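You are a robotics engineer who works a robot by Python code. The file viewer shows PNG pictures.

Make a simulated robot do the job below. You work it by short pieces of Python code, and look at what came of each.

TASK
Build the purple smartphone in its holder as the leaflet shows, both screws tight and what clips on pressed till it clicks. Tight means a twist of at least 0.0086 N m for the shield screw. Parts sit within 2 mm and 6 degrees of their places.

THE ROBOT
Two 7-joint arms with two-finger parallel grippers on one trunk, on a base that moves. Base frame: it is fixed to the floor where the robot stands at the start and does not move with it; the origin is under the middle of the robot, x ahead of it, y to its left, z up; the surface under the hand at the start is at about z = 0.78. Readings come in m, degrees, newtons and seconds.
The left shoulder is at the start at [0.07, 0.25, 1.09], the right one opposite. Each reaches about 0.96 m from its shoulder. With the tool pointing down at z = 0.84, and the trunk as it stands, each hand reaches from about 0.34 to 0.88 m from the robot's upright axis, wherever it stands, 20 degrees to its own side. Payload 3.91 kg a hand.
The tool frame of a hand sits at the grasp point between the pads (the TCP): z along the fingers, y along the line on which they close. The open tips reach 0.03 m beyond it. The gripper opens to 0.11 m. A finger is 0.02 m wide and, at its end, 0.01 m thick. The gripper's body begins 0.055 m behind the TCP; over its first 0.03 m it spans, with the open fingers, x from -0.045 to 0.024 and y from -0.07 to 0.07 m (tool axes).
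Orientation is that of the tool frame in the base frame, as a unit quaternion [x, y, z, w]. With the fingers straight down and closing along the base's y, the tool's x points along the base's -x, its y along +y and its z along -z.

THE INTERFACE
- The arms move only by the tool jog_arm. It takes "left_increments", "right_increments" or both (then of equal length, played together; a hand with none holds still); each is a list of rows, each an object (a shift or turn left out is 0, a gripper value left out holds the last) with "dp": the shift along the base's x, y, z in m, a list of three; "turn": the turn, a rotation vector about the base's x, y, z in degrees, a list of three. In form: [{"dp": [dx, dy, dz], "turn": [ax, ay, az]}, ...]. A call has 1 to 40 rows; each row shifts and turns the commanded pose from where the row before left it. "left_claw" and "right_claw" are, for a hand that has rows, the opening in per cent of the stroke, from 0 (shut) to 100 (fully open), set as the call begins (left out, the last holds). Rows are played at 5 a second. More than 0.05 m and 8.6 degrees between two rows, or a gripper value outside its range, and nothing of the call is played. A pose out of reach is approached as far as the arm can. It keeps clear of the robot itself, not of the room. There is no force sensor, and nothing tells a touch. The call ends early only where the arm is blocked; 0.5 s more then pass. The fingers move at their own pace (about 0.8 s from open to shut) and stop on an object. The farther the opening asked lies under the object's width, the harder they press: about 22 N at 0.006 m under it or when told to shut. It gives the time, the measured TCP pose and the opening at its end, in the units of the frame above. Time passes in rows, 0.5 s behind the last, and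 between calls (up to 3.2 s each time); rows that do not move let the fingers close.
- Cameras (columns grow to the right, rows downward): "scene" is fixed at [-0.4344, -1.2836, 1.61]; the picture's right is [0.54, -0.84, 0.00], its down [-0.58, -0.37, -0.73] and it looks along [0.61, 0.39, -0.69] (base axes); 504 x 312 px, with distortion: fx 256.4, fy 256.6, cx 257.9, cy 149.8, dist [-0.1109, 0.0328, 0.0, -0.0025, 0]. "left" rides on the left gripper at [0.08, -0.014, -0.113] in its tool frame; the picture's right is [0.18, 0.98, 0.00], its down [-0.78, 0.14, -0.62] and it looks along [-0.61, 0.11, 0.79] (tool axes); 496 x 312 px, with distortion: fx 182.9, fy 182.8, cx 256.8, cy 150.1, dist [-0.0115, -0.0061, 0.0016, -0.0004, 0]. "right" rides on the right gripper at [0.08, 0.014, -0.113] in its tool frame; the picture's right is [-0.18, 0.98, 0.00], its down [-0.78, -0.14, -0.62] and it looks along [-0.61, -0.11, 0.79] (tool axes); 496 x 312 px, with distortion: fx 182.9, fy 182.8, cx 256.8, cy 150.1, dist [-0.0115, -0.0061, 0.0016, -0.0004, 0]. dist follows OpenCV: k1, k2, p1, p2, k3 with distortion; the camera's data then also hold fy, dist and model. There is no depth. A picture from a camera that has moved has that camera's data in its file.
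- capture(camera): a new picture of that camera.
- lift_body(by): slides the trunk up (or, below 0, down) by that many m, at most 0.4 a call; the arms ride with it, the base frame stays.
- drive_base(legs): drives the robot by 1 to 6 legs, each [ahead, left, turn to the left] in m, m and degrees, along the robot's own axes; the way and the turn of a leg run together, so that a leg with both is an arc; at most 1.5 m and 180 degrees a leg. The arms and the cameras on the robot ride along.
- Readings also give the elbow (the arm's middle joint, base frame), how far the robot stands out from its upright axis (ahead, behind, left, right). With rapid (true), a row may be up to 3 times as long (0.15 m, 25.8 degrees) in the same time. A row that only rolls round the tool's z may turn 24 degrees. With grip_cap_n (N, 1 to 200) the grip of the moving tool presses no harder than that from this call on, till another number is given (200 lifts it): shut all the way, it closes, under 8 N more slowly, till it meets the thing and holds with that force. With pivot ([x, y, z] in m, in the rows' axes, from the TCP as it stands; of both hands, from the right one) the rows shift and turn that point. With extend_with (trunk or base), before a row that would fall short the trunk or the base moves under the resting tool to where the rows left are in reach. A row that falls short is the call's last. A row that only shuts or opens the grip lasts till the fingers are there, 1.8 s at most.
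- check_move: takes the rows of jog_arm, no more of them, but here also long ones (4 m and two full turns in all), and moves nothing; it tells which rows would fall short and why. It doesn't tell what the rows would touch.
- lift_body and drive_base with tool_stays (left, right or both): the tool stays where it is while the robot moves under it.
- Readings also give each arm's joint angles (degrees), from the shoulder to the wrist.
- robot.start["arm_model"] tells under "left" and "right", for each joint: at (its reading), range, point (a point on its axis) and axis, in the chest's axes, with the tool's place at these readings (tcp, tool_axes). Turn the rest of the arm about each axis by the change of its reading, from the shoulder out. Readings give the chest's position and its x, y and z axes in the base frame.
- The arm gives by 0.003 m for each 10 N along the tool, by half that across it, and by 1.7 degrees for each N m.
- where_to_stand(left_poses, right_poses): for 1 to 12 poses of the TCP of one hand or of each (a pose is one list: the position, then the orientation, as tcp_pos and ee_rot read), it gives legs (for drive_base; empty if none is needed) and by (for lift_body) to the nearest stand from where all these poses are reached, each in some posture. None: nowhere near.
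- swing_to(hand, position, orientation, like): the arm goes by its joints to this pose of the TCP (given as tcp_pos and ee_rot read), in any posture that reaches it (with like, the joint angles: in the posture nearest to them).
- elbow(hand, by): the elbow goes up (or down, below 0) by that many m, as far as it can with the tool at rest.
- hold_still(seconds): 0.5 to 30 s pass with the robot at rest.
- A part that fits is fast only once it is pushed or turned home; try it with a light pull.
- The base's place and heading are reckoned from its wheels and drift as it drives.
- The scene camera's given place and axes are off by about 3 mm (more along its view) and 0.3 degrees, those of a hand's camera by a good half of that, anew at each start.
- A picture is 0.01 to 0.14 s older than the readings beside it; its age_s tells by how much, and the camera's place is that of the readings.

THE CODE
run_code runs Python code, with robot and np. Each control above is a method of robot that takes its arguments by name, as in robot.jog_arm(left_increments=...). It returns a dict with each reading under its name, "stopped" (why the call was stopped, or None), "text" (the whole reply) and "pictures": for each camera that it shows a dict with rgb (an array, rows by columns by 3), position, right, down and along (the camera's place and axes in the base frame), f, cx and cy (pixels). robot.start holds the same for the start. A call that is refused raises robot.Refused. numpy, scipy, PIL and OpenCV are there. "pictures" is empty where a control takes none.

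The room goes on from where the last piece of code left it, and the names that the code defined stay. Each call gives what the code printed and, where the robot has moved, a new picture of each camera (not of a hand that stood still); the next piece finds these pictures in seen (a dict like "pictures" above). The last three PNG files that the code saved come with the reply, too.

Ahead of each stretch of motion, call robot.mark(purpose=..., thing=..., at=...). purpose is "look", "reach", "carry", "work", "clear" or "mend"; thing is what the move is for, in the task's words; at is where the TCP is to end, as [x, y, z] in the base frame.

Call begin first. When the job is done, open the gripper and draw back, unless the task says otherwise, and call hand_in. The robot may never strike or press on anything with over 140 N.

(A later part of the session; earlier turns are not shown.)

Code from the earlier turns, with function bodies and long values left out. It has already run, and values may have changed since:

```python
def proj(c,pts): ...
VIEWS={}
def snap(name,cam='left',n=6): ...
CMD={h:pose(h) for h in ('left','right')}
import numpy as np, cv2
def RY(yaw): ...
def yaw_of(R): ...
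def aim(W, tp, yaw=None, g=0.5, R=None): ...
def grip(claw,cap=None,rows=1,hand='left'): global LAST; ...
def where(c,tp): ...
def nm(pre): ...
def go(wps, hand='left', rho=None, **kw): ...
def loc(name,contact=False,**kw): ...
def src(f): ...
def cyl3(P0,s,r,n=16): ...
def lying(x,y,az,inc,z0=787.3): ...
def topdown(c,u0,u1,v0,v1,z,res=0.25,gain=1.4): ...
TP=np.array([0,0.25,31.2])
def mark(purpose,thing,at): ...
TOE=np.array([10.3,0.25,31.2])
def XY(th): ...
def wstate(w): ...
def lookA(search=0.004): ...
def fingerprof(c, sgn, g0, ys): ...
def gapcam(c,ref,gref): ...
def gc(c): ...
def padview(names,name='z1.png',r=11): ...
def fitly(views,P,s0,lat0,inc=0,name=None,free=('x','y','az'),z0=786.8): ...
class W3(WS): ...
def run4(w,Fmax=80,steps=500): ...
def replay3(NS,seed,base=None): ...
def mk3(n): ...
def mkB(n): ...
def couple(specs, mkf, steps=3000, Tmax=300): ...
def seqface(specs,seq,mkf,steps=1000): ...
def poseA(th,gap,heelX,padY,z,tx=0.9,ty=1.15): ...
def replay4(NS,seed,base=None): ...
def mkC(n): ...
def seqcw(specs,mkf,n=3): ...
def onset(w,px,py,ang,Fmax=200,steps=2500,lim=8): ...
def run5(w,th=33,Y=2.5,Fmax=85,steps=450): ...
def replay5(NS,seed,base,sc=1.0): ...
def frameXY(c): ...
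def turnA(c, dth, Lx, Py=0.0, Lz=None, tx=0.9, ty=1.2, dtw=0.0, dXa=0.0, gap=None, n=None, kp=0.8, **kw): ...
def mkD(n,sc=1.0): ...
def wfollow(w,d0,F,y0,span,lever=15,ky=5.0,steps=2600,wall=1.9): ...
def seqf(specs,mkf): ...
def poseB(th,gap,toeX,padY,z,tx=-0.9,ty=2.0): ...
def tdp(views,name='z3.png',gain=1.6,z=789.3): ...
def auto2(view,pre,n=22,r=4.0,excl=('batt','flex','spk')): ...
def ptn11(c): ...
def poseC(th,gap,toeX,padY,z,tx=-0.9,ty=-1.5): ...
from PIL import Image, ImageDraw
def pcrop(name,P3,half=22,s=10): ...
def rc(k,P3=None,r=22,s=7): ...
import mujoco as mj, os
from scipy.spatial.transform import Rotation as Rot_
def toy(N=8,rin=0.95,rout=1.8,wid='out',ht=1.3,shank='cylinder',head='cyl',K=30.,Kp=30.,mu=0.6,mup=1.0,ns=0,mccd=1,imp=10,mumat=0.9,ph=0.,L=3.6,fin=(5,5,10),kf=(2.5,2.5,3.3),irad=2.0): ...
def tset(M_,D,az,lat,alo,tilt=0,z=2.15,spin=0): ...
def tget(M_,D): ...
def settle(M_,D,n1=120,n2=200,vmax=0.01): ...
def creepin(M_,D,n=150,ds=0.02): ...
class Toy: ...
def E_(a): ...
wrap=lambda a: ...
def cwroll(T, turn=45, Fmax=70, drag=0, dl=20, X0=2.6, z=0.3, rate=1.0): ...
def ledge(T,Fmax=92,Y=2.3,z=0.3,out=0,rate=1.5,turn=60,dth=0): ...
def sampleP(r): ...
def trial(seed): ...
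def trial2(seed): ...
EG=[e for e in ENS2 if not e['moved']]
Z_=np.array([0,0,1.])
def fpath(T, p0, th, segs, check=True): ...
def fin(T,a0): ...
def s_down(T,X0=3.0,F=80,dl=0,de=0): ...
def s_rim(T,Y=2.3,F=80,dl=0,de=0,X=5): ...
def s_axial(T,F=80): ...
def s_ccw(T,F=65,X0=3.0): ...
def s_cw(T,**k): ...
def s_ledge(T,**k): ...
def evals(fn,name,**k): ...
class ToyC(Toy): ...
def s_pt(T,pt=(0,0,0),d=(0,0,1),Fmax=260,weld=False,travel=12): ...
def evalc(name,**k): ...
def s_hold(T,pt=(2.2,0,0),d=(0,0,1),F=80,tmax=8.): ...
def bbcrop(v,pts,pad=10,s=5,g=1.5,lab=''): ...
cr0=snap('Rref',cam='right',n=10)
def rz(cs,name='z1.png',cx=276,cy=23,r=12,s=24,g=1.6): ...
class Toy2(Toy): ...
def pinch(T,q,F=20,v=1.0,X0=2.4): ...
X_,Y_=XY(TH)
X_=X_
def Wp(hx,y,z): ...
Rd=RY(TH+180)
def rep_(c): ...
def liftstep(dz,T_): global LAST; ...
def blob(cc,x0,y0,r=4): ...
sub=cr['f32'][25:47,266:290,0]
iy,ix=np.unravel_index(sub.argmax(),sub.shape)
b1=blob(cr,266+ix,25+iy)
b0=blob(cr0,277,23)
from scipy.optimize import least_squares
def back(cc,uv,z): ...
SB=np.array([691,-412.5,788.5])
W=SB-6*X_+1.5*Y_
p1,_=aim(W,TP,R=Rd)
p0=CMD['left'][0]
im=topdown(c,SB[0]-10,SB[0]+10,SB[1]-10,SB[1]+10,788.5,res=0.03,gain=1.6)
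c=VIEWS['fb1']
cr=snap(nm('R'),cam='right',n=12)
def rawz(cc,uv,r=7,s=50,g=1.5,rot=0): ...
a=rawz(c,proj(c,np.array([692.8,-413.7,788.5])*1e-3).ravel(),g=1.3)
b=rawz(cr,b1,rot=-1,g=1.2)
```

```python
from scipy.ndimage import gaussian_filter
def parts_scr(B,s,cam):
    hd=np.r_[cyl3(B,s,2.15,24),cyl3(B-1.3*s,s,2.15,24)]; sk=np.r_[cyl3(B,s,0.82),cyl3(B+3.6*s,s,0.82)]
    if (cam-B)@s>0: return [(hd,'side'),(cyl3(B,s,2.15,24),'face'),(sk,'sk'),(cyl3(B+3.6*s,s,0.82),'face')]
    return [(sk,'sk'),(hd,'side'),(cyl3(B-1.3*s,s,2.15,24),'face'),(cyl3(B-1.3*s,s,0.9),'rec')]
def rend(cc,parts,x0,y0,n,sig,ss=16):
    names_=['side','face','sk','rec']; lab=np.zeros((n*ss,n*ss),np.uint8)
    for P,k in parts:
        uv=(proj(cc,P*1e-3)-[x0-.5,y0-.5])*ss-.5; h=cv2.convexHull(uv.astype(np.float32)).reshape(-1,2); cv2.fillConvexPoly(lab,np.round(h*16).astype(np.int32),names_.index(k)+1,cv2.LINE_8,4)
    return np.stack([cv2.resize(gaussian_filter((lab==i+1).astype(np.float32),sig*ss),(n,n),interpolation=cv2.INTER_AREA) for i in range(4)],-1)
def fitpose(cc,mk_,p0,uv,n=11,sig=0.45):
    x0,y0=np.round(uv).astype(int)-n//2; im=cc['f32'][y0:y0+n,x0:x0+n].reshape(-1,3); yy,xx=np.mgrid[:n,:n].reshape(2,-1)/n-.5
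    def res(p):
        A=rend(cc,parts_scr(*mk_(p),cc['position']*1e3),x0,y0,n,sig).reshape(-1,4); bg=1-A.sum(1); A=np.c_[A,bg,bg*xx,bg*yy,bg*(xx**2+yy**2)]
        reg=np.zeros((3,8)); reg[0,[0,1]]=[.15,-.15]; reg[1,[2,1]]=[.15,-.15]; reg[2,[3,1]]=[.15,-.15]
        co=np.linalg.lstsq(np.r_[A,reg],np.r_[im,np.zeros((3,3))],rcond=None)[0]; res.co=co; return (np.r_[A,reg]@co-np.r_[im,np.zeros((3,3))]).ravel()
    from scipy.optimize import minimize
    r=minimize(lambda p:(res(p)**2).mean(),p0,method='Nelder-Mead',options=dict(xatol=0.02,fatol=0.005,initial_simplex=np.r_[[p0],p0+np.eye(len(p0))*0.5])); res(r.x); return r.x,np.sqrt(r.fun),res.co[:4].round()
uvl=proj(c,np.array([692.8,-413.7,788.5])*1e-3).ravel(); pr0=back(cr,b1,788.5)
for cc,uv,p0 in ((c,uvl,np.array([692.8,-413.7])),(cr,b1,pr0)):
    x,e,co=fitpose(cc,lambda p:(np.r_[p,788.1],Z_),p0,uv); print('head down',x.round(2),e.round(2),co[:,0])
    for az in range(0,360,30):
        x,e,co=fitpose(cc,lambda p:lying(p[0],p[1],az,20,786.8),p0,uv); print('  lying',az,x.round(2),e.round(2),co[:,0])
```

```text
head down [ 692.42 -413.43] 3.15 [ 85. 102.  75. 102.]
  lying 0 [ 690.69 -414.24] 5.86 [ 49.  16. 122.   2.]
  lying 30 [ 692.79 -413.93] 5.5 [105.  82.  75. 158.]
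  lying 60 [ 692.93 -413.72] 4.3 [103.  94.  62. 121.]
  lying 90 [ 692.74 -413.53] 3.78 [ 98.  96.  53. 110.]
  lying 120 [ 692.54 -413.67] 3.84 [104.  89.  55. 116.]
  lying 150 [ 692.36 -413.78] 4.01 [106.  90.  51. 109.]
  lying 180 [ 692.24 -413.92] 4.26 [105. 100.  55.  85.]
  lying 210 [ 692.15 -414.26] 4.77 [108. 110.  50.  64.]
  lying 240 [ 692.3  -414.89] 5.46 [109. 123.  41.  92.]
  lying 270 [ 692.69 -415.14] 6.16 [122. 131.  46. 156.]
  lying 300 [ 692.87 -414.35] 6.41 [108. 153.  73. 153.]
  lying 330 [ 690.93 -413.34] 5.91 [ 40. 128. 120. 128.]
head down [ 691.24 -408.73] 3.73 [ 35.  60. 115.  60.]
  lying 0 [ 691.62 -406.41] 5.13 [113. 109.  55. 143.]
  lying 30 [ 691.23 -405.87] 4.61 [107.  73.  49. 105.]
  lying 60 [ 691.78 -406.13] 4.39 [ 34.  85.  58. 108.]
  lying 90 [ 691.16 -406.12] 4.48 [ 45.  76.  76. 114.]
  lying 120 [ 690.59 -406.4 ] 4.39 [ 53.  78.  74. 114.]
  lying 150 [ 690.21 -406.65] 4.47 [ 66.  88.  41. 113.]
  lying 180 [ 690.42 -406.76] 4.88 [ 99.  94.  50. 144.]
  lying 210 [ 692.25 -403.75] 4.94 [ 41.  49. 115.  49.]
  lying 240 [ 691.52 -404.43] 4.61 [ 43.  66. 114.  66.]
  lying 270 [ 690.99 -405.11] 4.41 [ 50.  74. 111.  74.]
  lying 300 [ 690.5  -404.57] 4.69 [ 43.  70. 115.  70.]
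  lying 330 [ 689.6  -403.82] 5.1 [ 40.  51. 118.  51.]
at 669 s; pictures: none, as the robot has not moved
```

```python
Pb=dict(EG[0]['P']); Pb.update(head='sec',shank='cylinder',ht=1.3,K=80,Kp=30,ns=3,mc=1,imp=10,irad=1.6)
def topple(P,h,rise=0,dist=6.0,v=4.,spin=20):
    T=Toy(P); tset(T.M,T.D,0,0,0,tilt=90,z=0.66,spin=spin); T.D.qpos[0]=0.03; T.away(); mj.mj_step(T.M,T.D,100)
    p0=np.array([30-0.83-0.3,5,h]); T.put(p0,0); n=int(dist/v/0.02); Fm=0
    for i in range(n): s_=dist*(i+1)/n; T.tgt(p0+[s_,0,rise*min(s_/2.5,1)],0); mj.mj_step(T.M,T.D,10); Fm=max(Fm,np.abs(T.F()).max())
    mj.mj_step(T.M,T.D,200); T.away(); mj.mj_step(T.M,T.D,600); g=T.get(); return np.r_[g[3],g[0],T.D.qpos[:2]*1e3-[30,0],Fm].round(1)
for mumat in (0.5,0.7,1.0):
    for mup in (1.0,1.5):
        P=Pb|dict(mumat=mumat,mup=mup)
        print(mumat,mup,[topple(P,h,dist=6.5).tolist() for h in (3.0,3.6,4.2)], 'rise',topple(P,3.4,rise=1.0,dist=6.5))
```

```text
0.5 1.0 [[90.0, 155.6, 6.2, 0.0, 0.7], [90.0, -72.6, 6.2, 0.0, 0.7], [89.8, 153.9, 6.2, 0.0, 0.7]] rise [89.8 16.5  6.3  0.4  0.7]
0.5 1.5 [[90.0, -77.6, 6.2, -0.0, 0.7], [90.0, -75.9, 6.2, -0.0, 0.7], [89.8, -69.9, 6.2, 0.1, 0.7]] rise [89.9 19.6  6.1 -0.   0.7]
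0.7 1.0 [[89.9, 152.8, 6.2, -0.0, 0.7], [89.9, 103.8, 6.2, 0.2, 0.7], [-20.2, -25.0, 3.5, 0.2, 0.8]] rise [-20.2  54.8   6.3  -1.3   0.7]
0.7 1.5 [[90.0, -29.9, 6.0, 0.5, 1.2], [89.9, 54.5, 6.2, 1.0, 0.9], [-20.2, 15.4, 4.1, -0.5, 2.8]] rise [ 89.9 155.8   1.3   0.1   1.8]
1.0 1.0 [[-0.1, -22.1, 2.4, -1.1, 4.6], [-20.2, -26.4, 4.7, 0.2, 2.7], [-20.2, 9.9, 3.4, -0.1, 0.8]] rise [-20.2 -19.7   3.8   2.5   2.2]
1.0 1.5 [[-20.1, -170.9, 13.7, -3.9, 4.6], [-20.2, 5.0, 3.2, -3.2, 3.3], [-20.2, 0.8, 3.7, -0.0, 2.8]] rise [-20.2 -19.1   2.3  -2.7   1. ]
at 669 s; pictures: none, as the robot has not moved
```

```python
SB=np.array([692.42,-413.43,788.1])
def Wt(tx,y,z,B=None): B=SB if B is None else B; W=B+tx*X_+y*Y_; W[2]=z; return W
mark('mend','fallen screw: tip it onto its side',(Wt(-7,0,822))*1e-3)
p1,_=aim(Wt(-3.8,0,797),TOE,R=Rd); p2,_=aim(Wt(-3.8,0,791.6),TOE,R=Rd)
go([(p1,Rd,0.006),(p2,Rd,0.003)],quiet=True,claw=0,rho=0.4)
c=loc('fb2')
def rept(c,B=None):
    B=SB if B is None else B; W=where(c,TOE); e=W-B; print('toe X %.2f Y %.2f z %.2f'%(e@X_,e@Y_,W[2]),'theta %.1f'%(yaw_of(c['R'])-180),'tilt',np.degrees([c['R'][:,2]@X_,c['R'][:,2]@Y_]).round(2),'gap',c['gap'])
rept(c)
Image.fromarray(bbcrop(c,[SB],pad=22,s=18,g=1.6)).save('z1.png')
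```

```text
pose [ 686.18 -400.38  823.75] sd [0.08 0.07 0.11] n 35 rms px 0.45 d_read [ 0.71 -0.87  0.22 -0.04  0.01  0.27] bad [('ped1', [0.3, -0.7]), ('Adeco2', [-0.3, 0.8]), ('Adeco5', [1.0, 1.8]), ('Bfped4', [0.8, 0.9]), ('Bshped2', [0.3, 0.7]), ('Cshped3', [-0.6, -1.1]), ('Cfped4', [0.8, 0.7])]
  act-cmd [-0.43  0.1   0.98] deg [ 0.14  0.33 -0.2 ] yaw 114.80 tool z [-0.0057  0.0025 -1.    ] TIP [ 686.01 -400.31  793.75]
  off-mean [-0.26 -0.05  1.4 ]
toe X -4.31 Y -0.55 z 792.51 theta -65.2 tilt [-0.27 -0.24] gap 0.0001
at 670 s; pictures: scene, left, z1.png
```

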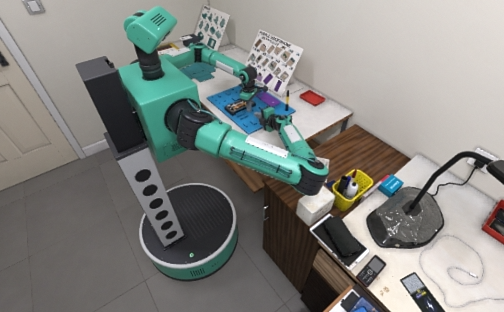

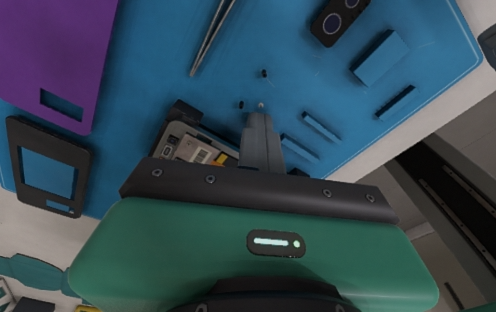

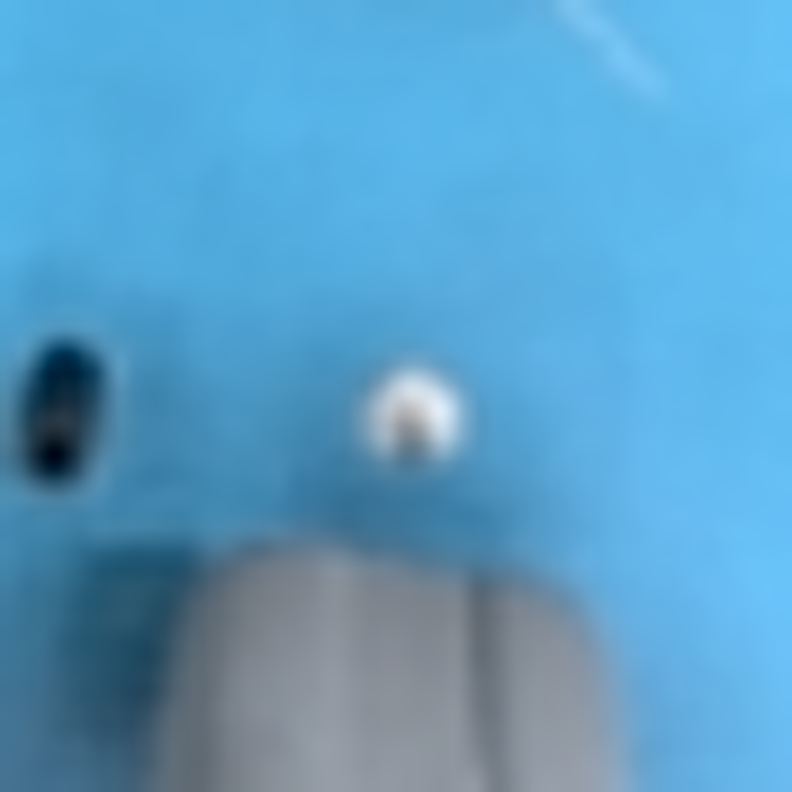

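```python
p0,R0=CMD['left']
go([(p0+(1.2*X_+0.4*Y_-1.5*Z_)*1e-3,None,0.002)],quiet=True); c=loc('fb3',contact=True); rept(c)
```

```text
pose [ 687.2  -401.96  822.58] sd [0.08 0.07 0.11] n 34 rms px 0.40 d_read [ 0.34  0.11 -0.44 -0.04  0.06  0.29] bad [('ped1', [0.7, -0.7]), ('Afped2', [0.3, 1.0]), ('Afped3', [0.1, 0.7]), ('Adeco2', [-0.4, 0.7]), ('Adeco4', [-0.8, 0.3]), ('Bshped2', [0.3, 0.9]), ('Bfped5', [1.0, 0.7]), ('Cfped3', [-0.6, -0.9])]
  act-cmd [ 0.15 -0.66  0.32] deg [0.04 0.06 0.04] yaw 114.84 tool z [-0.0068  0.0033 -1.    ] TIP [ 687.   -401.86  792.58]
  off-mean [-0.11 -0.71  1.73]
toe X -2.48 Y -0.31 z 791.32 theta -65.2 tilt [-0.34 -0.28] gap 0.0001
at 671 s; pictures: scene
```

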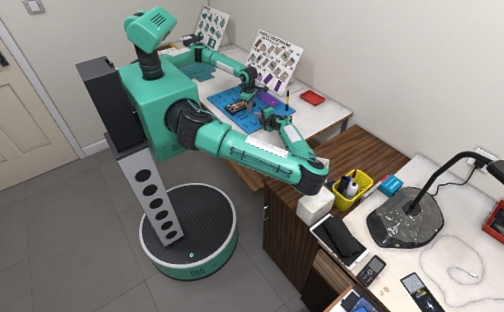

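```python
p0,R0=CMD['left']
go([(p0+(4.0*X_+0.2*Y_-0.15*Z_)*1e-3,None,0.001)],quiet=True); c=loc('fb4',contact=True); rept(c)
cr=snap(nm('R'),cam='right')
a=bbcrop(c,[SB],pad=16,s=22,g=1.6); b=rawz(cr,b1,r=10,s=34,rot=-1,g=1.4)[:a.shape[0]]
Image.fromarray(np.concatenate([a[:b.shape[0]],b],1)).save('z1.png')
```

```text
pose [ 690.2  -404.49  821.74] sd [0.08 0.07 0.11] n 36 rms px 0.41 d_read [ 0.59 -0.71 -0.02 -0.05  0.1   0.28] bad [('ped1', [0.7, -0.5]), ('Afped2', [0.7, 1.0]), ('Adeco1', [-0.7, 0.7]), ('Adeco2', [-0.3, 0.7]), ('Adeco4', [-0.7, 0.4]), ('Bshped2', [0.3, 0.9]), ('Cshped3', [1.3, 0.6]), ('Cfped3', [-0.7, -0.9])]
  act-cmd [ 1.13  1.01 -0.68] deg [0.   0.02 0.02] yaw 114.86 tool z [-0.0072  0.0033 -1.    ] TIP [ 689.98 -404.39  791.75]
  off-mean [1.02 0.31 1.04]
toe X 1.07 Y 1.33 z 790.48 theta -65.1 tilt [-0.35 -0.29] gap 0.0001
at 672 s; pictures: scene, left, z1.png
```

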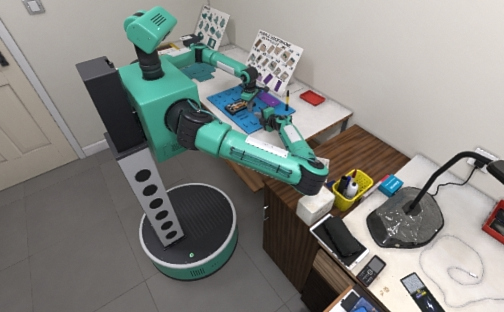

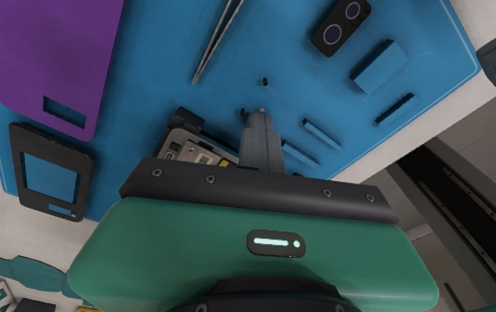

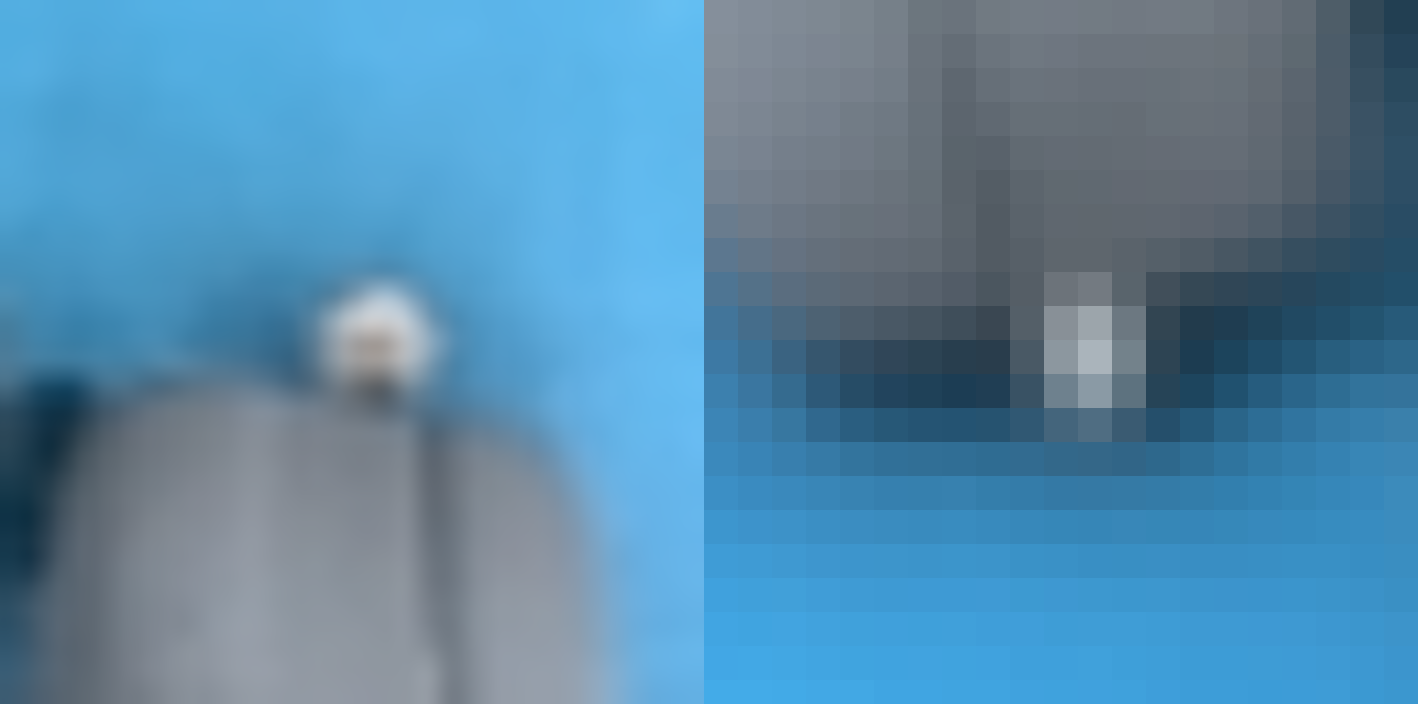

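```python
x,e,co=fitpose(c,lambda p:(np.r_[p,788.1],Z_),SB[:2]+X_[:2]*0.5,proj(c,(SB+X_*2.5)*1e-3).ravel(),n=7); print(x,(x-SB[:2])@X_[:2],(x-SB[:2])@Y_[:2],e)
p0,R0=CMD['left']
go([(p0+(2*X_-0.3*Y_+0.45*Z_)*1e-3,None,0.001),(p0+(4.2*X_-0.3*Y_+0.45*Z_)*1e-3,None,0.001)],quiet=True); c=loc('fb5',contact=True); rept(c)
cr=snap(nm('R'),cam='right')
a=bbcrop(c,[SB+4*X_],pad=16,s=22,g=1.6); b=rawz(cr,b1,r=10,s=34,rot=-1,g=1.4)[:a.shape[0]]
Image.fromarray(np.concatenate([a[:b.shape[0]],b],1)).save('z1.png')
```

```text
[ 692.53296495 -413.78104292] 0.36589398194986017 -0.04597613374327019 6.592667552529075
pose [ 691.25 -409.02  823.52] sd [0.08 0.07 0.11] n 34 rms px 0.43 d_read [ 0.46 -0.92 -0.37  0.01  0.09  0.27] bad [('ped1', [0.7, -0.6]), ('Adeco5', [0.7, 2.2])]
  act-cmd [-0.46 -0.6   1.33] deg [ 0.03 -0.03 -0.05] yaw 114.81 tool z [-0.0067  0.0039 -1.    ] TIP [ 691.04 -408.91  793.53]
  off-mean [ 0.56 -0.29  2.37]
toe X 5.61 Y 0.37 z 792.26 theta -65.2 tilt [-0.36 -0.26] gap 0.0001
at 674 s; pictures: scene, left, z1.png
```

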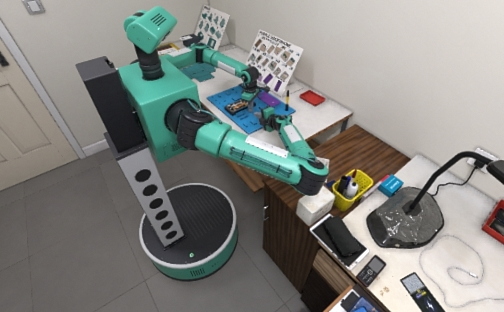

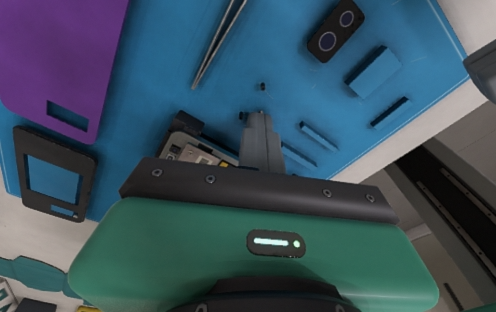

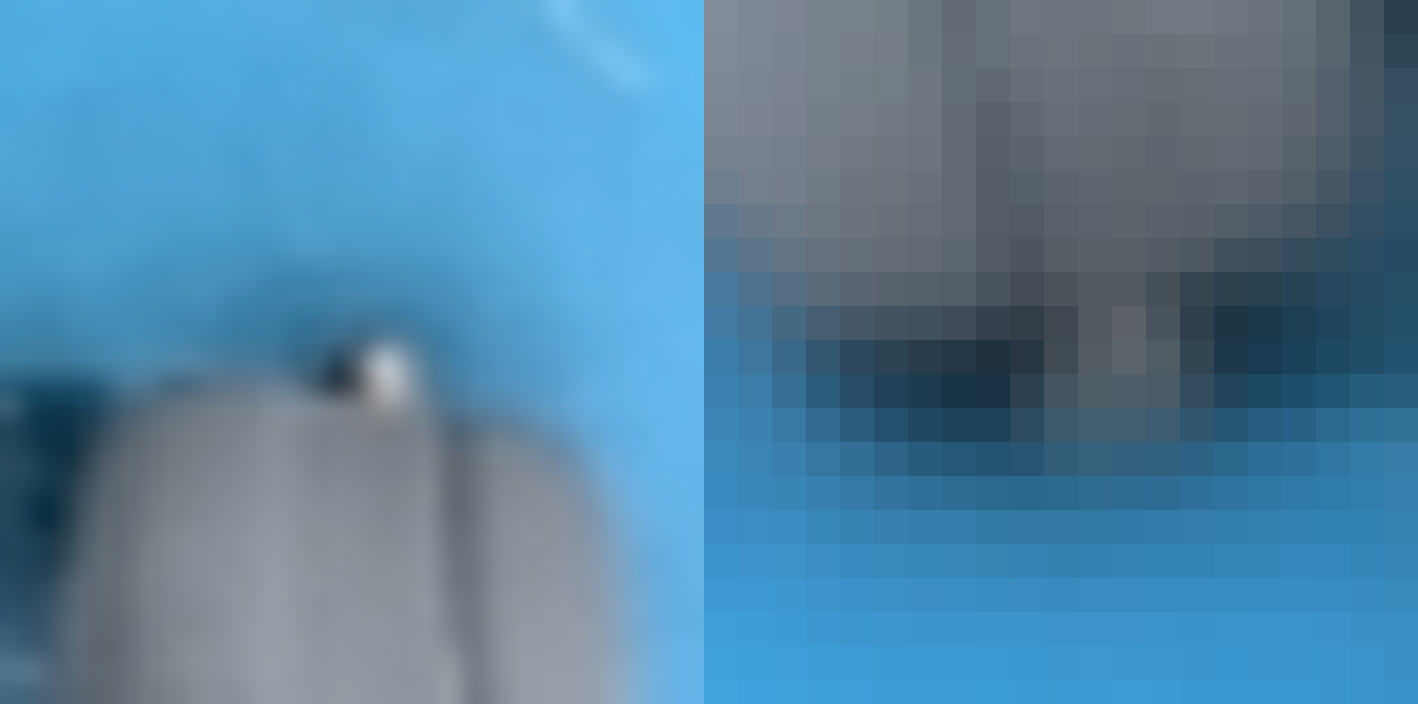

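```python
p0,R0=CMD['left']
go([(p0+(2.2*X_+0.3*Z_)*1e-3,None,0.0008)],quiet=True); c=loc('fb6',contact=True); rept(c)
cr=snap(nm('R'),cam='right')
a=bbcrop(c,[SB+5*X_],pad=16,s=22,g=1.6); b=rawz(cr,b1,r=10,s=34,rot=-1,g=1.4)[:a.shape[0]]
Image.fromarray(np.concatenate([a[:b.shape[0]],b],1)).save('z1.png')
```

```text
pose [ 691.74 -410.59  822.42] sd [0.08 0.07 0.1 ] n 37 rms px 0.44 d_read [-0.32 -0.84 -0.07  0.   -0.08  0.29] bad [('ped1', [0.8, -0.4]), ('Adeco5', [1.0, 2.2]), ('Cshped3', [-0.9, -1.2])]
  act-cmd [-0.43  0.43 -1.41] deg [-0.05 -0.13 -0.01] yaw 114.80 tool z [-0.0045  0.0031 -1.    ] TIP [ 691.6  -410.5   792.42]
  off-mean [0.13 0.13 0.97]
toe X 7.29 Y 0.21 z 791.17 theta -65.2 tilt [-0.27 -0.16] gap 0.0001
at 675 s; pictures: scene, z1.png
```

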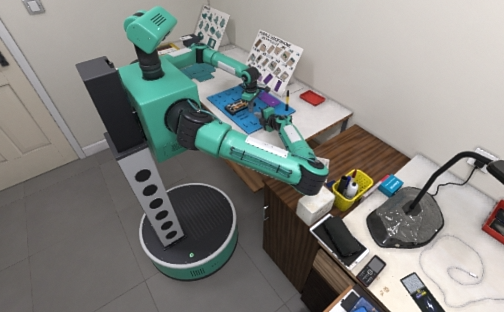

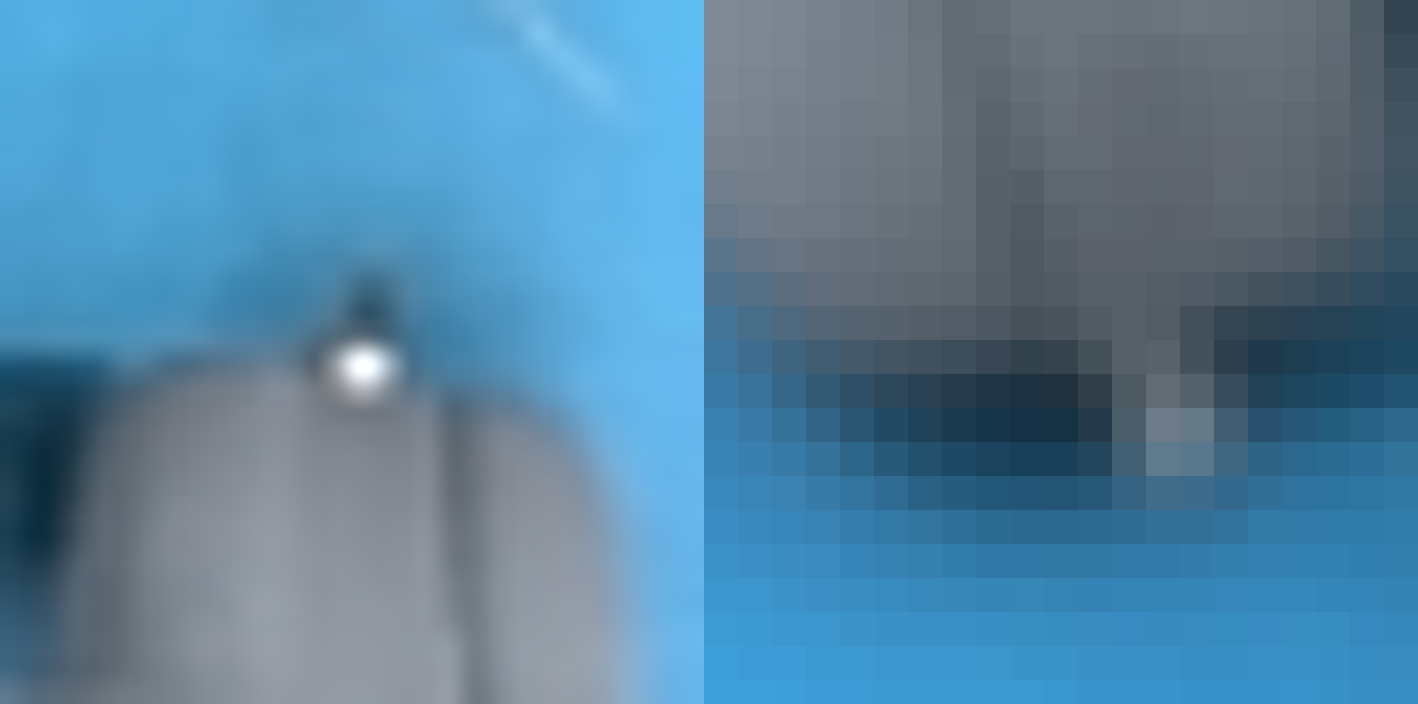

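```python
p0,R0=CMD['left']
go([(p0+(3.0*Z_)*1e-3,None,0.0012)],quiet=True)
p0,R0=CMD['left']
go([(p0+(2.0*Z_-1.5*X_)*1e-3,None,0.002)],quiet=True,claw=9/1.104,hold=1); c=loc('fb7'); rept(c)
cr=snap(nm('R'),cam='right')
a=bbcrop(c,[SB+5*X_],pad=16,s=22,g=1.6); b=rawz(cr,b1,r=10,s=34,rot=-1,g=1.4)[:a.shape[0]]
Image.fromarray(np.concatenate([a[:b.shape[0]],b],1)).save('z1.png')
B0=SB+4.5*X_
for az in (-95,-80,-65,-50,-35):
    x,e,co=fitpose(c,lambda p:lying(p[0],p[1],az+p[2]*10,20,786.8),np.r_[B0[:2],0],proj(c,(B0+X_)*1e-3).ravel(),n=9); print('  lying',round(az+x[2]*10),x[:2].round(2),e.round(2),co[:,0])
```

```text
pose [ 690.88 -409.5   827.42] sd [0.08 0.07 0.11] n 36 rms px 0.33 d_read [ 0.46 -0.51 -0.45 -0.03  0.03  0.24] bad [('ped1', [0.8, -0.3]), ('Afped2', [-0.8, -0.2]), ('Bshped2', [0.8, 0.8])]
  act-cmd [-0.22 -0.27 -0.  ] deg [ 0.02  0.1  -0.  ] yaw 114.80 tool z [-0.0063  0.0033 -1.    ] TIP [ 690.69 -409.4   797.42]
  off-mean [-0.1  -0.14  0.97]
toe X 5.91 Y -0.16 z 796.16 theta -65.2 tilt [-0.33 -0.25] gap 0.0098
  lying -80 [ 694.06 -416.57] 10.79 [ 20. -59. 116. -59.]
  lying -79 [ 693.88 -416.38] 10.79 [ 21. -66. 114. -66.]
  lying -60 [ 693.47 -416.65] 10.16 [ 25. -61. 119. -61.]
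  lying 71 [ 693.34 -420.53] 6.38 [ 22.  37. 153.  22.]
  lying -78 [ 695.06 -419.16] 9.51 [126.  48.  42.  48.]
at 676 s; pictures: scene, left, z1.png
```

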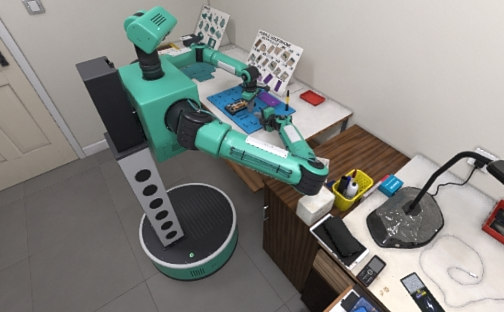

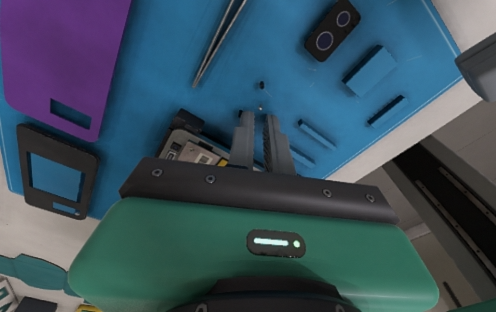

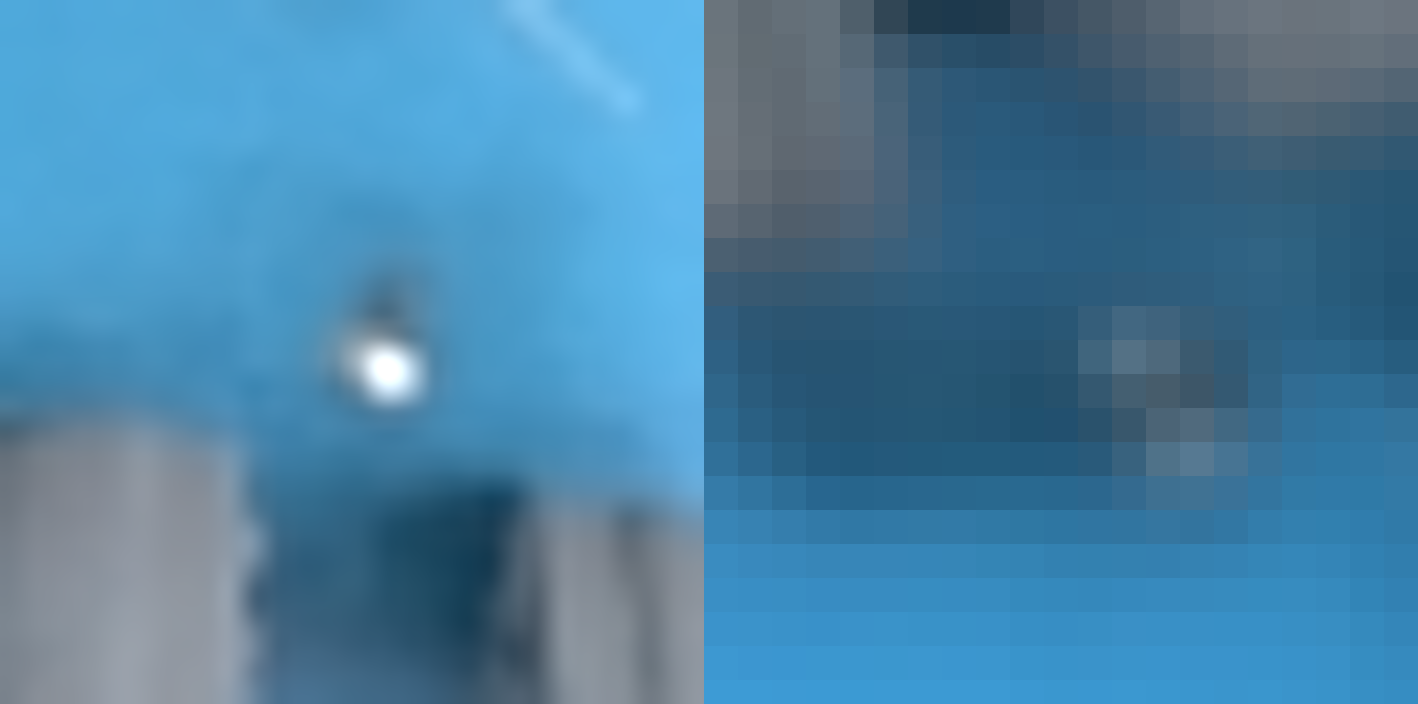

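```python
def chroma(cc):
    f=cc['f32']; d=dict(cc); k=(f[...,2]-f[...,0]); d['f32']=np.stack([k*2.0,f[...,0]*1.3,f.mean(2)*1.4],-1); return d
def tdz(cc,B,z,r=7,res=0.03,g=1.6):
    im=topdown(cc,B[0]-r,B[0]+r,B[1]-r,B[1]+r,z,res=res,gain=g); return im
B0=np.array([694.3,-417.3,789])
def tdraw(cc,B,z,r=7,res=0.03):
    a=np.arange(r,-r,-res); U,V=np.meshgrid(B[0]+a,B[1]+a,indexing='ij'); uv=proj(cc,np.c_[U.ravel(),V.ravel(),np.full(U.size,z)]*1e-3).reshape(*U.shape,2).astype(np.float32)
    return cv2.remap(cc['f32'].astype(np.float32),uv[...,0],uv[...,1],cv2.INTER_CUBIC)
def show3(cc,B,z,name,r=7,res=0.03,polys=()):
    f=tdraw(cc,B,z,r,res); k=f[...,2]-f[...,0]; k2=k/np.maximum(f[...,2],1)
    nrm=lambda a:np.clip((a-np.percentile(a,0.2))/(np.percentile(a,99.8)-np.percentile(a,0.2))*255,0,255).astype(np.uint8)
    ims=[np.clip(f*1.7,0,255).astype(np.uint8).copy(),np.dstack([nrm(k)]*3).copy(),np.dstack([nrm(k2)]*3).copy()]
    o=cc['position']*1e3
    for im in ims:
        for P in polys:
            P=np.array(P); Q=o+(P-o)*((z-o[2])/(P[:,2]-o[2]))[:,None]; q=np.c_[(B[1]+r-Q[:,1])/res,(B[0]+r-Q[:,0])/res].astype(np.float32)
            cv2.polylines(im,[cv2.convexHull(q).astype(np.int32)],True,(255,0,0),1)
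    Image.fromarray(np.concatenate(ims,1)).save(name)
def fitsil(cc,mk_,p0,uv,n=11,sig=0.6,mask=None):
    x0,y0=np.round(uv).astype(int)-n//2; f=cc['f32'][y0:y0+n,x0:x0+n].reshape(-1,3); im=(f[:,2]-f[:,0]); yy,xx=np.mgrid[:n,:n].reshape(2,-1)/n-.5
    w=np.ones(n*n) if mask is None else mask(xx*n+x0+n/2,yy*n+y0+n/2)
    def res(p):
        a=rend(cc,parts_scr(*mk_(p),cc['position']*1e3),x0,y0,n,sig).reshape(-1,4).sum(1); bg=1-a; A=np.c_[a,bg,bg*xx,bg*yy,bg*(xx**2+yy**2)]*w[:,None]
        co=np.linalg.lstsq(A,im*w,rcond=None)[0]; res.co=co; return A@co-im*w
    from scipy.optimize import minimize
    r=minimize(lambda p:(res(p)**2).mean(),p0,method='Nelder-Mead',options=dict(xatol=0.02,fatol=0.002,initial_simplex=np.r_[[p0],p0+np.eye(len(p0))*0.5])); res(r.x); return r.x,np.sqrt(r.fun),res.co[:2].round()
for sig in (0.6,0.9):
  for az in (-90,-70,-50):
    x,e,co=fitsil(c,lambda p:lying(p[0],p[1],az+p[2]*10,20,786.8),np.r_[B0[:2],0],proj(c,(B0+X_)*1e-3).ravel(),n=9,sig=sig); print(sig,'  lying',round(az+x[2]*10),x[:2].round(2),e.round(2),co)
LY=(x[0],x[1],az+x[2]*10)
show3(c,B0,789,'z1.png',polys=[p for p,k in parts_scr(*lying(*LY,20,786.8),c['position']*1e3)])
```

```text
0.6   lying -71 [ 695.33 -418.91] 4.8 [14. 56.]
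0.6   lying -71 [ 695.33 -418.92] 4.8 [14. 56.]
0.6   lying -71 [ 695.32 -418.93] 4.8 [14. 56.]
0.9   lying -73 [ 695.32 -418.87] 3.64 [ 4. 61.]
0.9   lying -67 [ 695.26 -418.88] 3.72 [ 4. 61.]
0.9   lying -73 [ 695.31 -418.85] 3.64 [ 4. 61.]
at 676 s; pictures: z1.png
```

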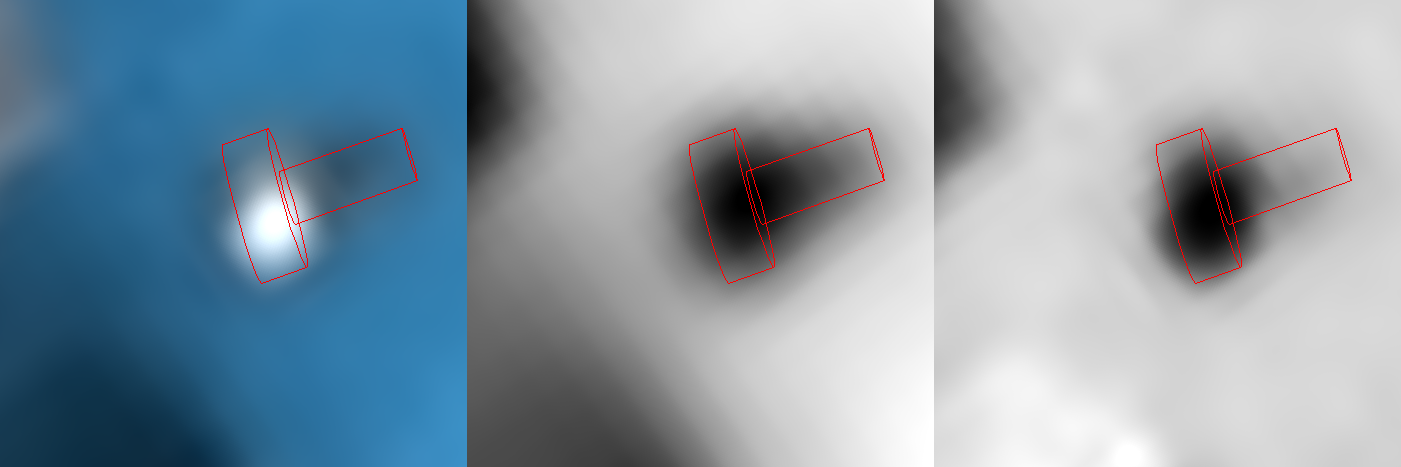

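```python
def pivot(P,path,N=3.,a=2.2,d=1.5,h0=1.0,spin=20,v=2.0,yawerr=0,verbose=False):
    T=Toy2(P); M_,D=T.M,T.D
    tset(M_,D,yawerr,0,0,tilt=-20,z=0,spin=spin); piv=np.array([-100-4.28-0.3,0,-h0+0.68]); D.qpos[:3]=piv*1e-3
    # finger frame: pads extend along +x from the origin -> turn by 180 so that they extend backwards
    p0=piv+[a,0,-d]; T.put(p0,180); D.qpos[11:13]=-0.00216; D.qfrc_applied[10:12]=N; mj.mj_step(M_,D,150); cur=np.zeros(2); out=[]; Fm=0
    for w in path:
        w=np.array(w,float); n=max(1,int(np.linalg.norm(w-cur)/v/0.02))
        for t in np.linspace(0,1,n+1)[1:]:
            q=cur+(w-cur)*t; T.tgt(p0+[q[0]+0.3,0,q[1]],180); mj.mj_step(M_,D,10); Fm=max(Fm,np.abs(T.F()).max())
        cur=w; mj.mj_step(M_,D,100); g=T.get(); e=D.qpos[:3]*1e3-T.fp(); phi=(90+g[3])*(1 if abs(g[0])<90 else -1)
        out.append([phi,-e[0],e[2]])
    e_=Rot_.from_quat(D.qpos[3:7][[1,2,3,0]]).apply([0,0,1])
    return np.round(out,1).tolist(),'side %.0f F %.1f gap %.1f'%(np.degrees(np.arcsin(e_[1])),Fm,-D.qpos[11:13].sum()*1e3)
for head in ('sec','box'):
  for mumat in (0.6,1.0):
    P=Pb|dict(mumat=mumat,mup=1.2,head=head,Kp=20)
    for itf in (0.2,0.8,1.6):
        print(head,mumat,itf,pivot(P,[(itf,0),(itf+0.5,1.3),(itf+1.4,2.4),(itf+2.4,3.2),(itf,4.5)]))
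```

```text
sec 0.6 0.2 ([[69.8, 2.2, 1.4], [51.2, 2.2, 1.5], [29.4, 2.2, 1.5], [11.3, 2.1, 1.6], [11.6, 2.1, 1.6]], 'side -0 F 1.0 gap 4.2')
sec 0.6 0.8 ([[69.0, 2.2, 1.4], [48.7, 2.3, 1.5], [19.7, 2.2, 1.6], [3.8, 2.2, 1.6], [4.1, 2.2, 1.6]], 'side -0 F 2.2 gap 4.2')
sec 0.6 1.6 ([[67.6, 2.2, 1.4], [37.1, 2.3, 1.5], [6.6, 2.2, 1.6], [-10.3, 2.1, 1.5], [-10.3, 2.1, 1.5]], 'side -0 F 4.0 gap 4.2')
sec 1.0 0.2 ([[69.8, 2.2, 1.4], [51.2, 2.2, 1.5], [31.1, 2.2, 1.5], [12.3, 2.1, 1.6], [12.2, 2.1, 1.6]], 'side -0 F 1.0 gap 4.2')
sec 1.0 0.8 ([[69.0, 2.2, 1.4], [48.9, 2.3, 1.5], [24.5, 2.3, 1.6], [4.2, 2.2, 1.6], [4.5, 2.2, 1.6]], 'side -0 F 2.2 gap 4.2')
sec 1.0 1.6 ([[67.6, 2.2, 1.4], [43.8, 2.3, 1.5], [8.9, 2.3, 1.6], [-9.0, 2.2, 1.6], [-8.9, 2.2, 1.6]], 'side -0 F 4.0 gap 4.2')
box 0.6 0.2 ([[67.9, 2.2, 1.4], [47.7, 2.2, 1.5], [24.7, 2.0, 1.6], [9.3, 2.0, 1.6], [9.3, 2.0, 1.6]], 'side -0 F 0.8 gap 4.2')
box 0.6 0.8 ([[66.5, 2.2, 1.4], [41.2, 2.1, 1.6], [14.7, 2.0, 1.6], [-1.4, 1.9, 1.6], [-1.4, 1.9, 1.6]], 'side -0 F 2.1 gap 4.2')
box 0.6 1.6 ([[64.1, 2.2, 1.4], [17.9, 2.1, 1.6], [2.9, 2.0, 1.6], [-18.7, 1.8, 1.6], [-17.3, 1.8, 1.6]], 'side -0 F 3.8 gap 4.2')
box 1.0 0.2 ([[67.9, 2.2, 1.4], [47.9, 2.2, 1.5], [25.6, 2.0, 1.6], [7.6, 1.9, 1.6], [7.6, 1.9, 1.6]], 'side -0 F 0.8 gap 4.2')
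box 1.0 0.8 ([[66.5, 2.2, 1.4], [44.1, 2.1, 1.6], [15.1, 2.0, 1.6], [-1.4, 1.9, 1.7], [-1.4, 1.9, 1.7]], 'side -0 F 2.1 gap 4.2')
box 1.0 1.6 ([[64.1, 2.2, 1.4], [36.0, 2.1, 1.6], [3.0, 2.0, 1.7], [-18.4, 1.8, 1.6], [-17.0, 1.8, 1.6]], 'side -0 F 3.8 gap 4.2')
at 676 s; pictures: none, as the robot has not moved
```

```python
TH=-70.; X_,Y_=XY(TH); Rd=RY(TH+180); HG=np.array([7.0,0.25,31.2]); WG=np.array([695.12,-418.32,787.4])
mark('mend','fallen screw: grip its head',np.r_[WG[:2]-7*X_[:2],818.6]*1e-3)
p1,_=aim(WG+[0,0,4],HG,R=Rd); p2,_=aim(WG+[0,0,0.5],HG,R=Rd)
go([(p1,Rd,0.004),(p2,Rd,0.002)],quiet=True)
c=loc('fb8')
def repg(c):
    W=where(c,HG); e=W-WG; print('err X %.2f Y %.2f z %.2f'%(e@X_,e@Y_,W[2]),'theta %.1f'%(yaw_of(c['R'])-180),'tilt',np.degrees([c['R'][:,2]@X_,c['R'][:,2]@Y_]).round(2),'gap',c['gap'])
repg(c)
show3(c,B0,789,'z1.png',r=9,polys=[p for p,k in parts_scr(*lying(*LY,20,786.8),c['position']*1e3)])
```

```text
pose [ 691.74 -409.91  826.84] sd [0.08 0.08 0.12] n 33 rms px 0.42 d_read [-0.21 -1.2  -0.19  0.01 -0.06  0.27] bad [('Adeco5', [1.0, 2.1])]
  act-cmd [-1.22  1.75  7.74] deg [ 0.38 -0.35  0.29] yaw 110.29 tool z [ 0.006   0.0067 -1.    ] TIP [ 691.92 -409.71  796.84]
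  off-mean [-1.2   1.65  8.52]
err X -2.19 Y -0.27 z 795.61 theta -69.7 tilt [-0.24  0.46] gap 0.0094
at 677 s; pictures: scene, left, z1.png
```

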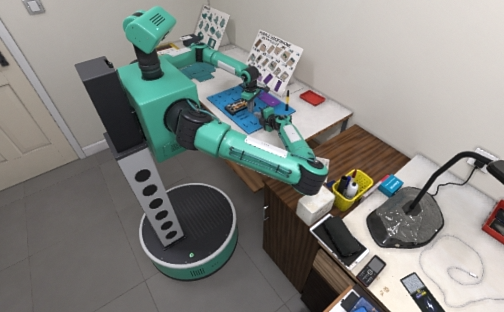

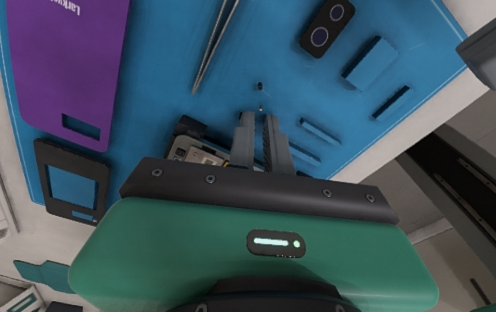

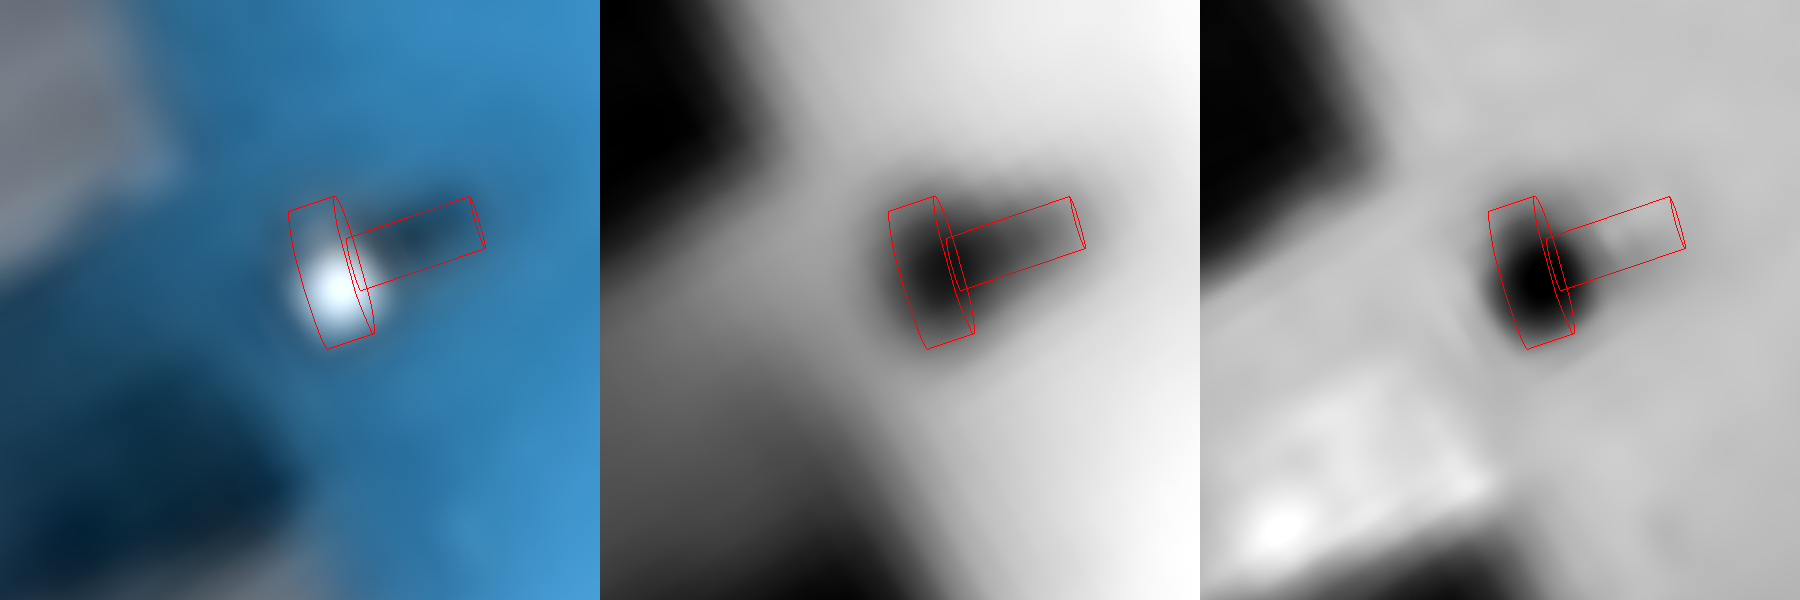

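```python
p0,R0=CMD['left']
TH=-67.5; X_,Y_=XY(TH); Rd=RY(TH+180)
p1,_=aim(np.r_[WG[:2],797.5],HG,R=Rd)
# true command is 7.7 mm below and 2 mm ahead of the hand: take that back first
go([(p0+np.array([1.0,-1.5,0])*0+[0,0,0.0085],None,0.005)],quiet=True)
grip(5.9/1.104,200,rows=2)
c=loc('fb9'); repg(c)
```

```text
t=678.8 gap 0.0058 None
pose [ 693.08 -411.67  828.55] sd [0.08 0.07 0.11] n 35 rms px 0.33 d_read [ 0.92 -0.36 -0.38 -0.   -0.03  0.2 ] bad [('Cfped5', [-0.2, -0.7])]
  act-cmd [ 1.34 -1.76 -6.78] deg [-0.49  0.18 -0.51] yaw 109.79 tool z [ 0.0029 -0.0019 -1.    ] TIP [ 693.17 -411.73  798.55]
  off-mean [ 0.14 -0.11  1.74]
err X 0.15 Y 0.14 z 797.37 theta -70.2 tilt [0.16 0.11] gap 0.0058
at 679 s; pictures: scene, left
```

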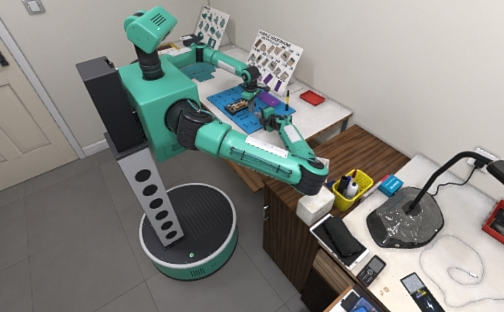

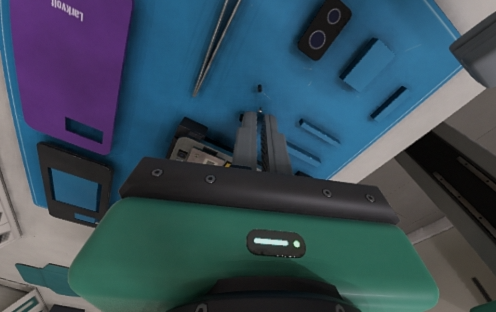

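```python
TH=-69.5; X_,Y_=XY(TH); Rd=RY(TH+180)
p0,R0=CMD['left']
go([(p0+[0,0,-0.0045],None,0.002)],quiet=True); c=loc('fb10'); repg(c)
for sig in (0.8,):
    x,e,co=fitsil(c,lambda p:lying(p[0],p[1],-71+p[2]*10,20,786.8),np.r_[695.3,-418.9,0],proj(c,(B0+2*X_)*1e-3).ravel(),n=7,sig=sig); print(sig,'  lying',round(-71+x[2]*10),x[:2].round(2),e.round(2),co)
show3(c,B0,789,'z1.png',r=9,polys=[p for p,k in parts_scr(*lying(*LY,20,786.8),c['position']*1e3)])
```

```text
pose [ 692.93 -411.17  822.92] sd [0.08 0.07 0.11] n 31 rms px 0.32 d_read [ 0.02 -0.57 -0.09 -0.01 -0.03  0.21] bad [('ped1', [0.6, -0.7])]
  act-cmd [-0.15  0.51 -1.13] deg [ 0.01  0.05 -0.01] yaw 109.77 tool z [ 0.0021 -0.0016 -1.    ] TIP [ 692.99 -411.21  792.92]
  off-mean [-0.01  0.42  0.52]
err X -0.40 Y 0.16 z 791.74 theta -70.2 tilt [0.13 0.08] gap 0.0058
0.8   lying -73 [ 694.98 -418.12] 2.46 [ 8. 41.]
at 680 s; pictures: scene, left, z1.png
```

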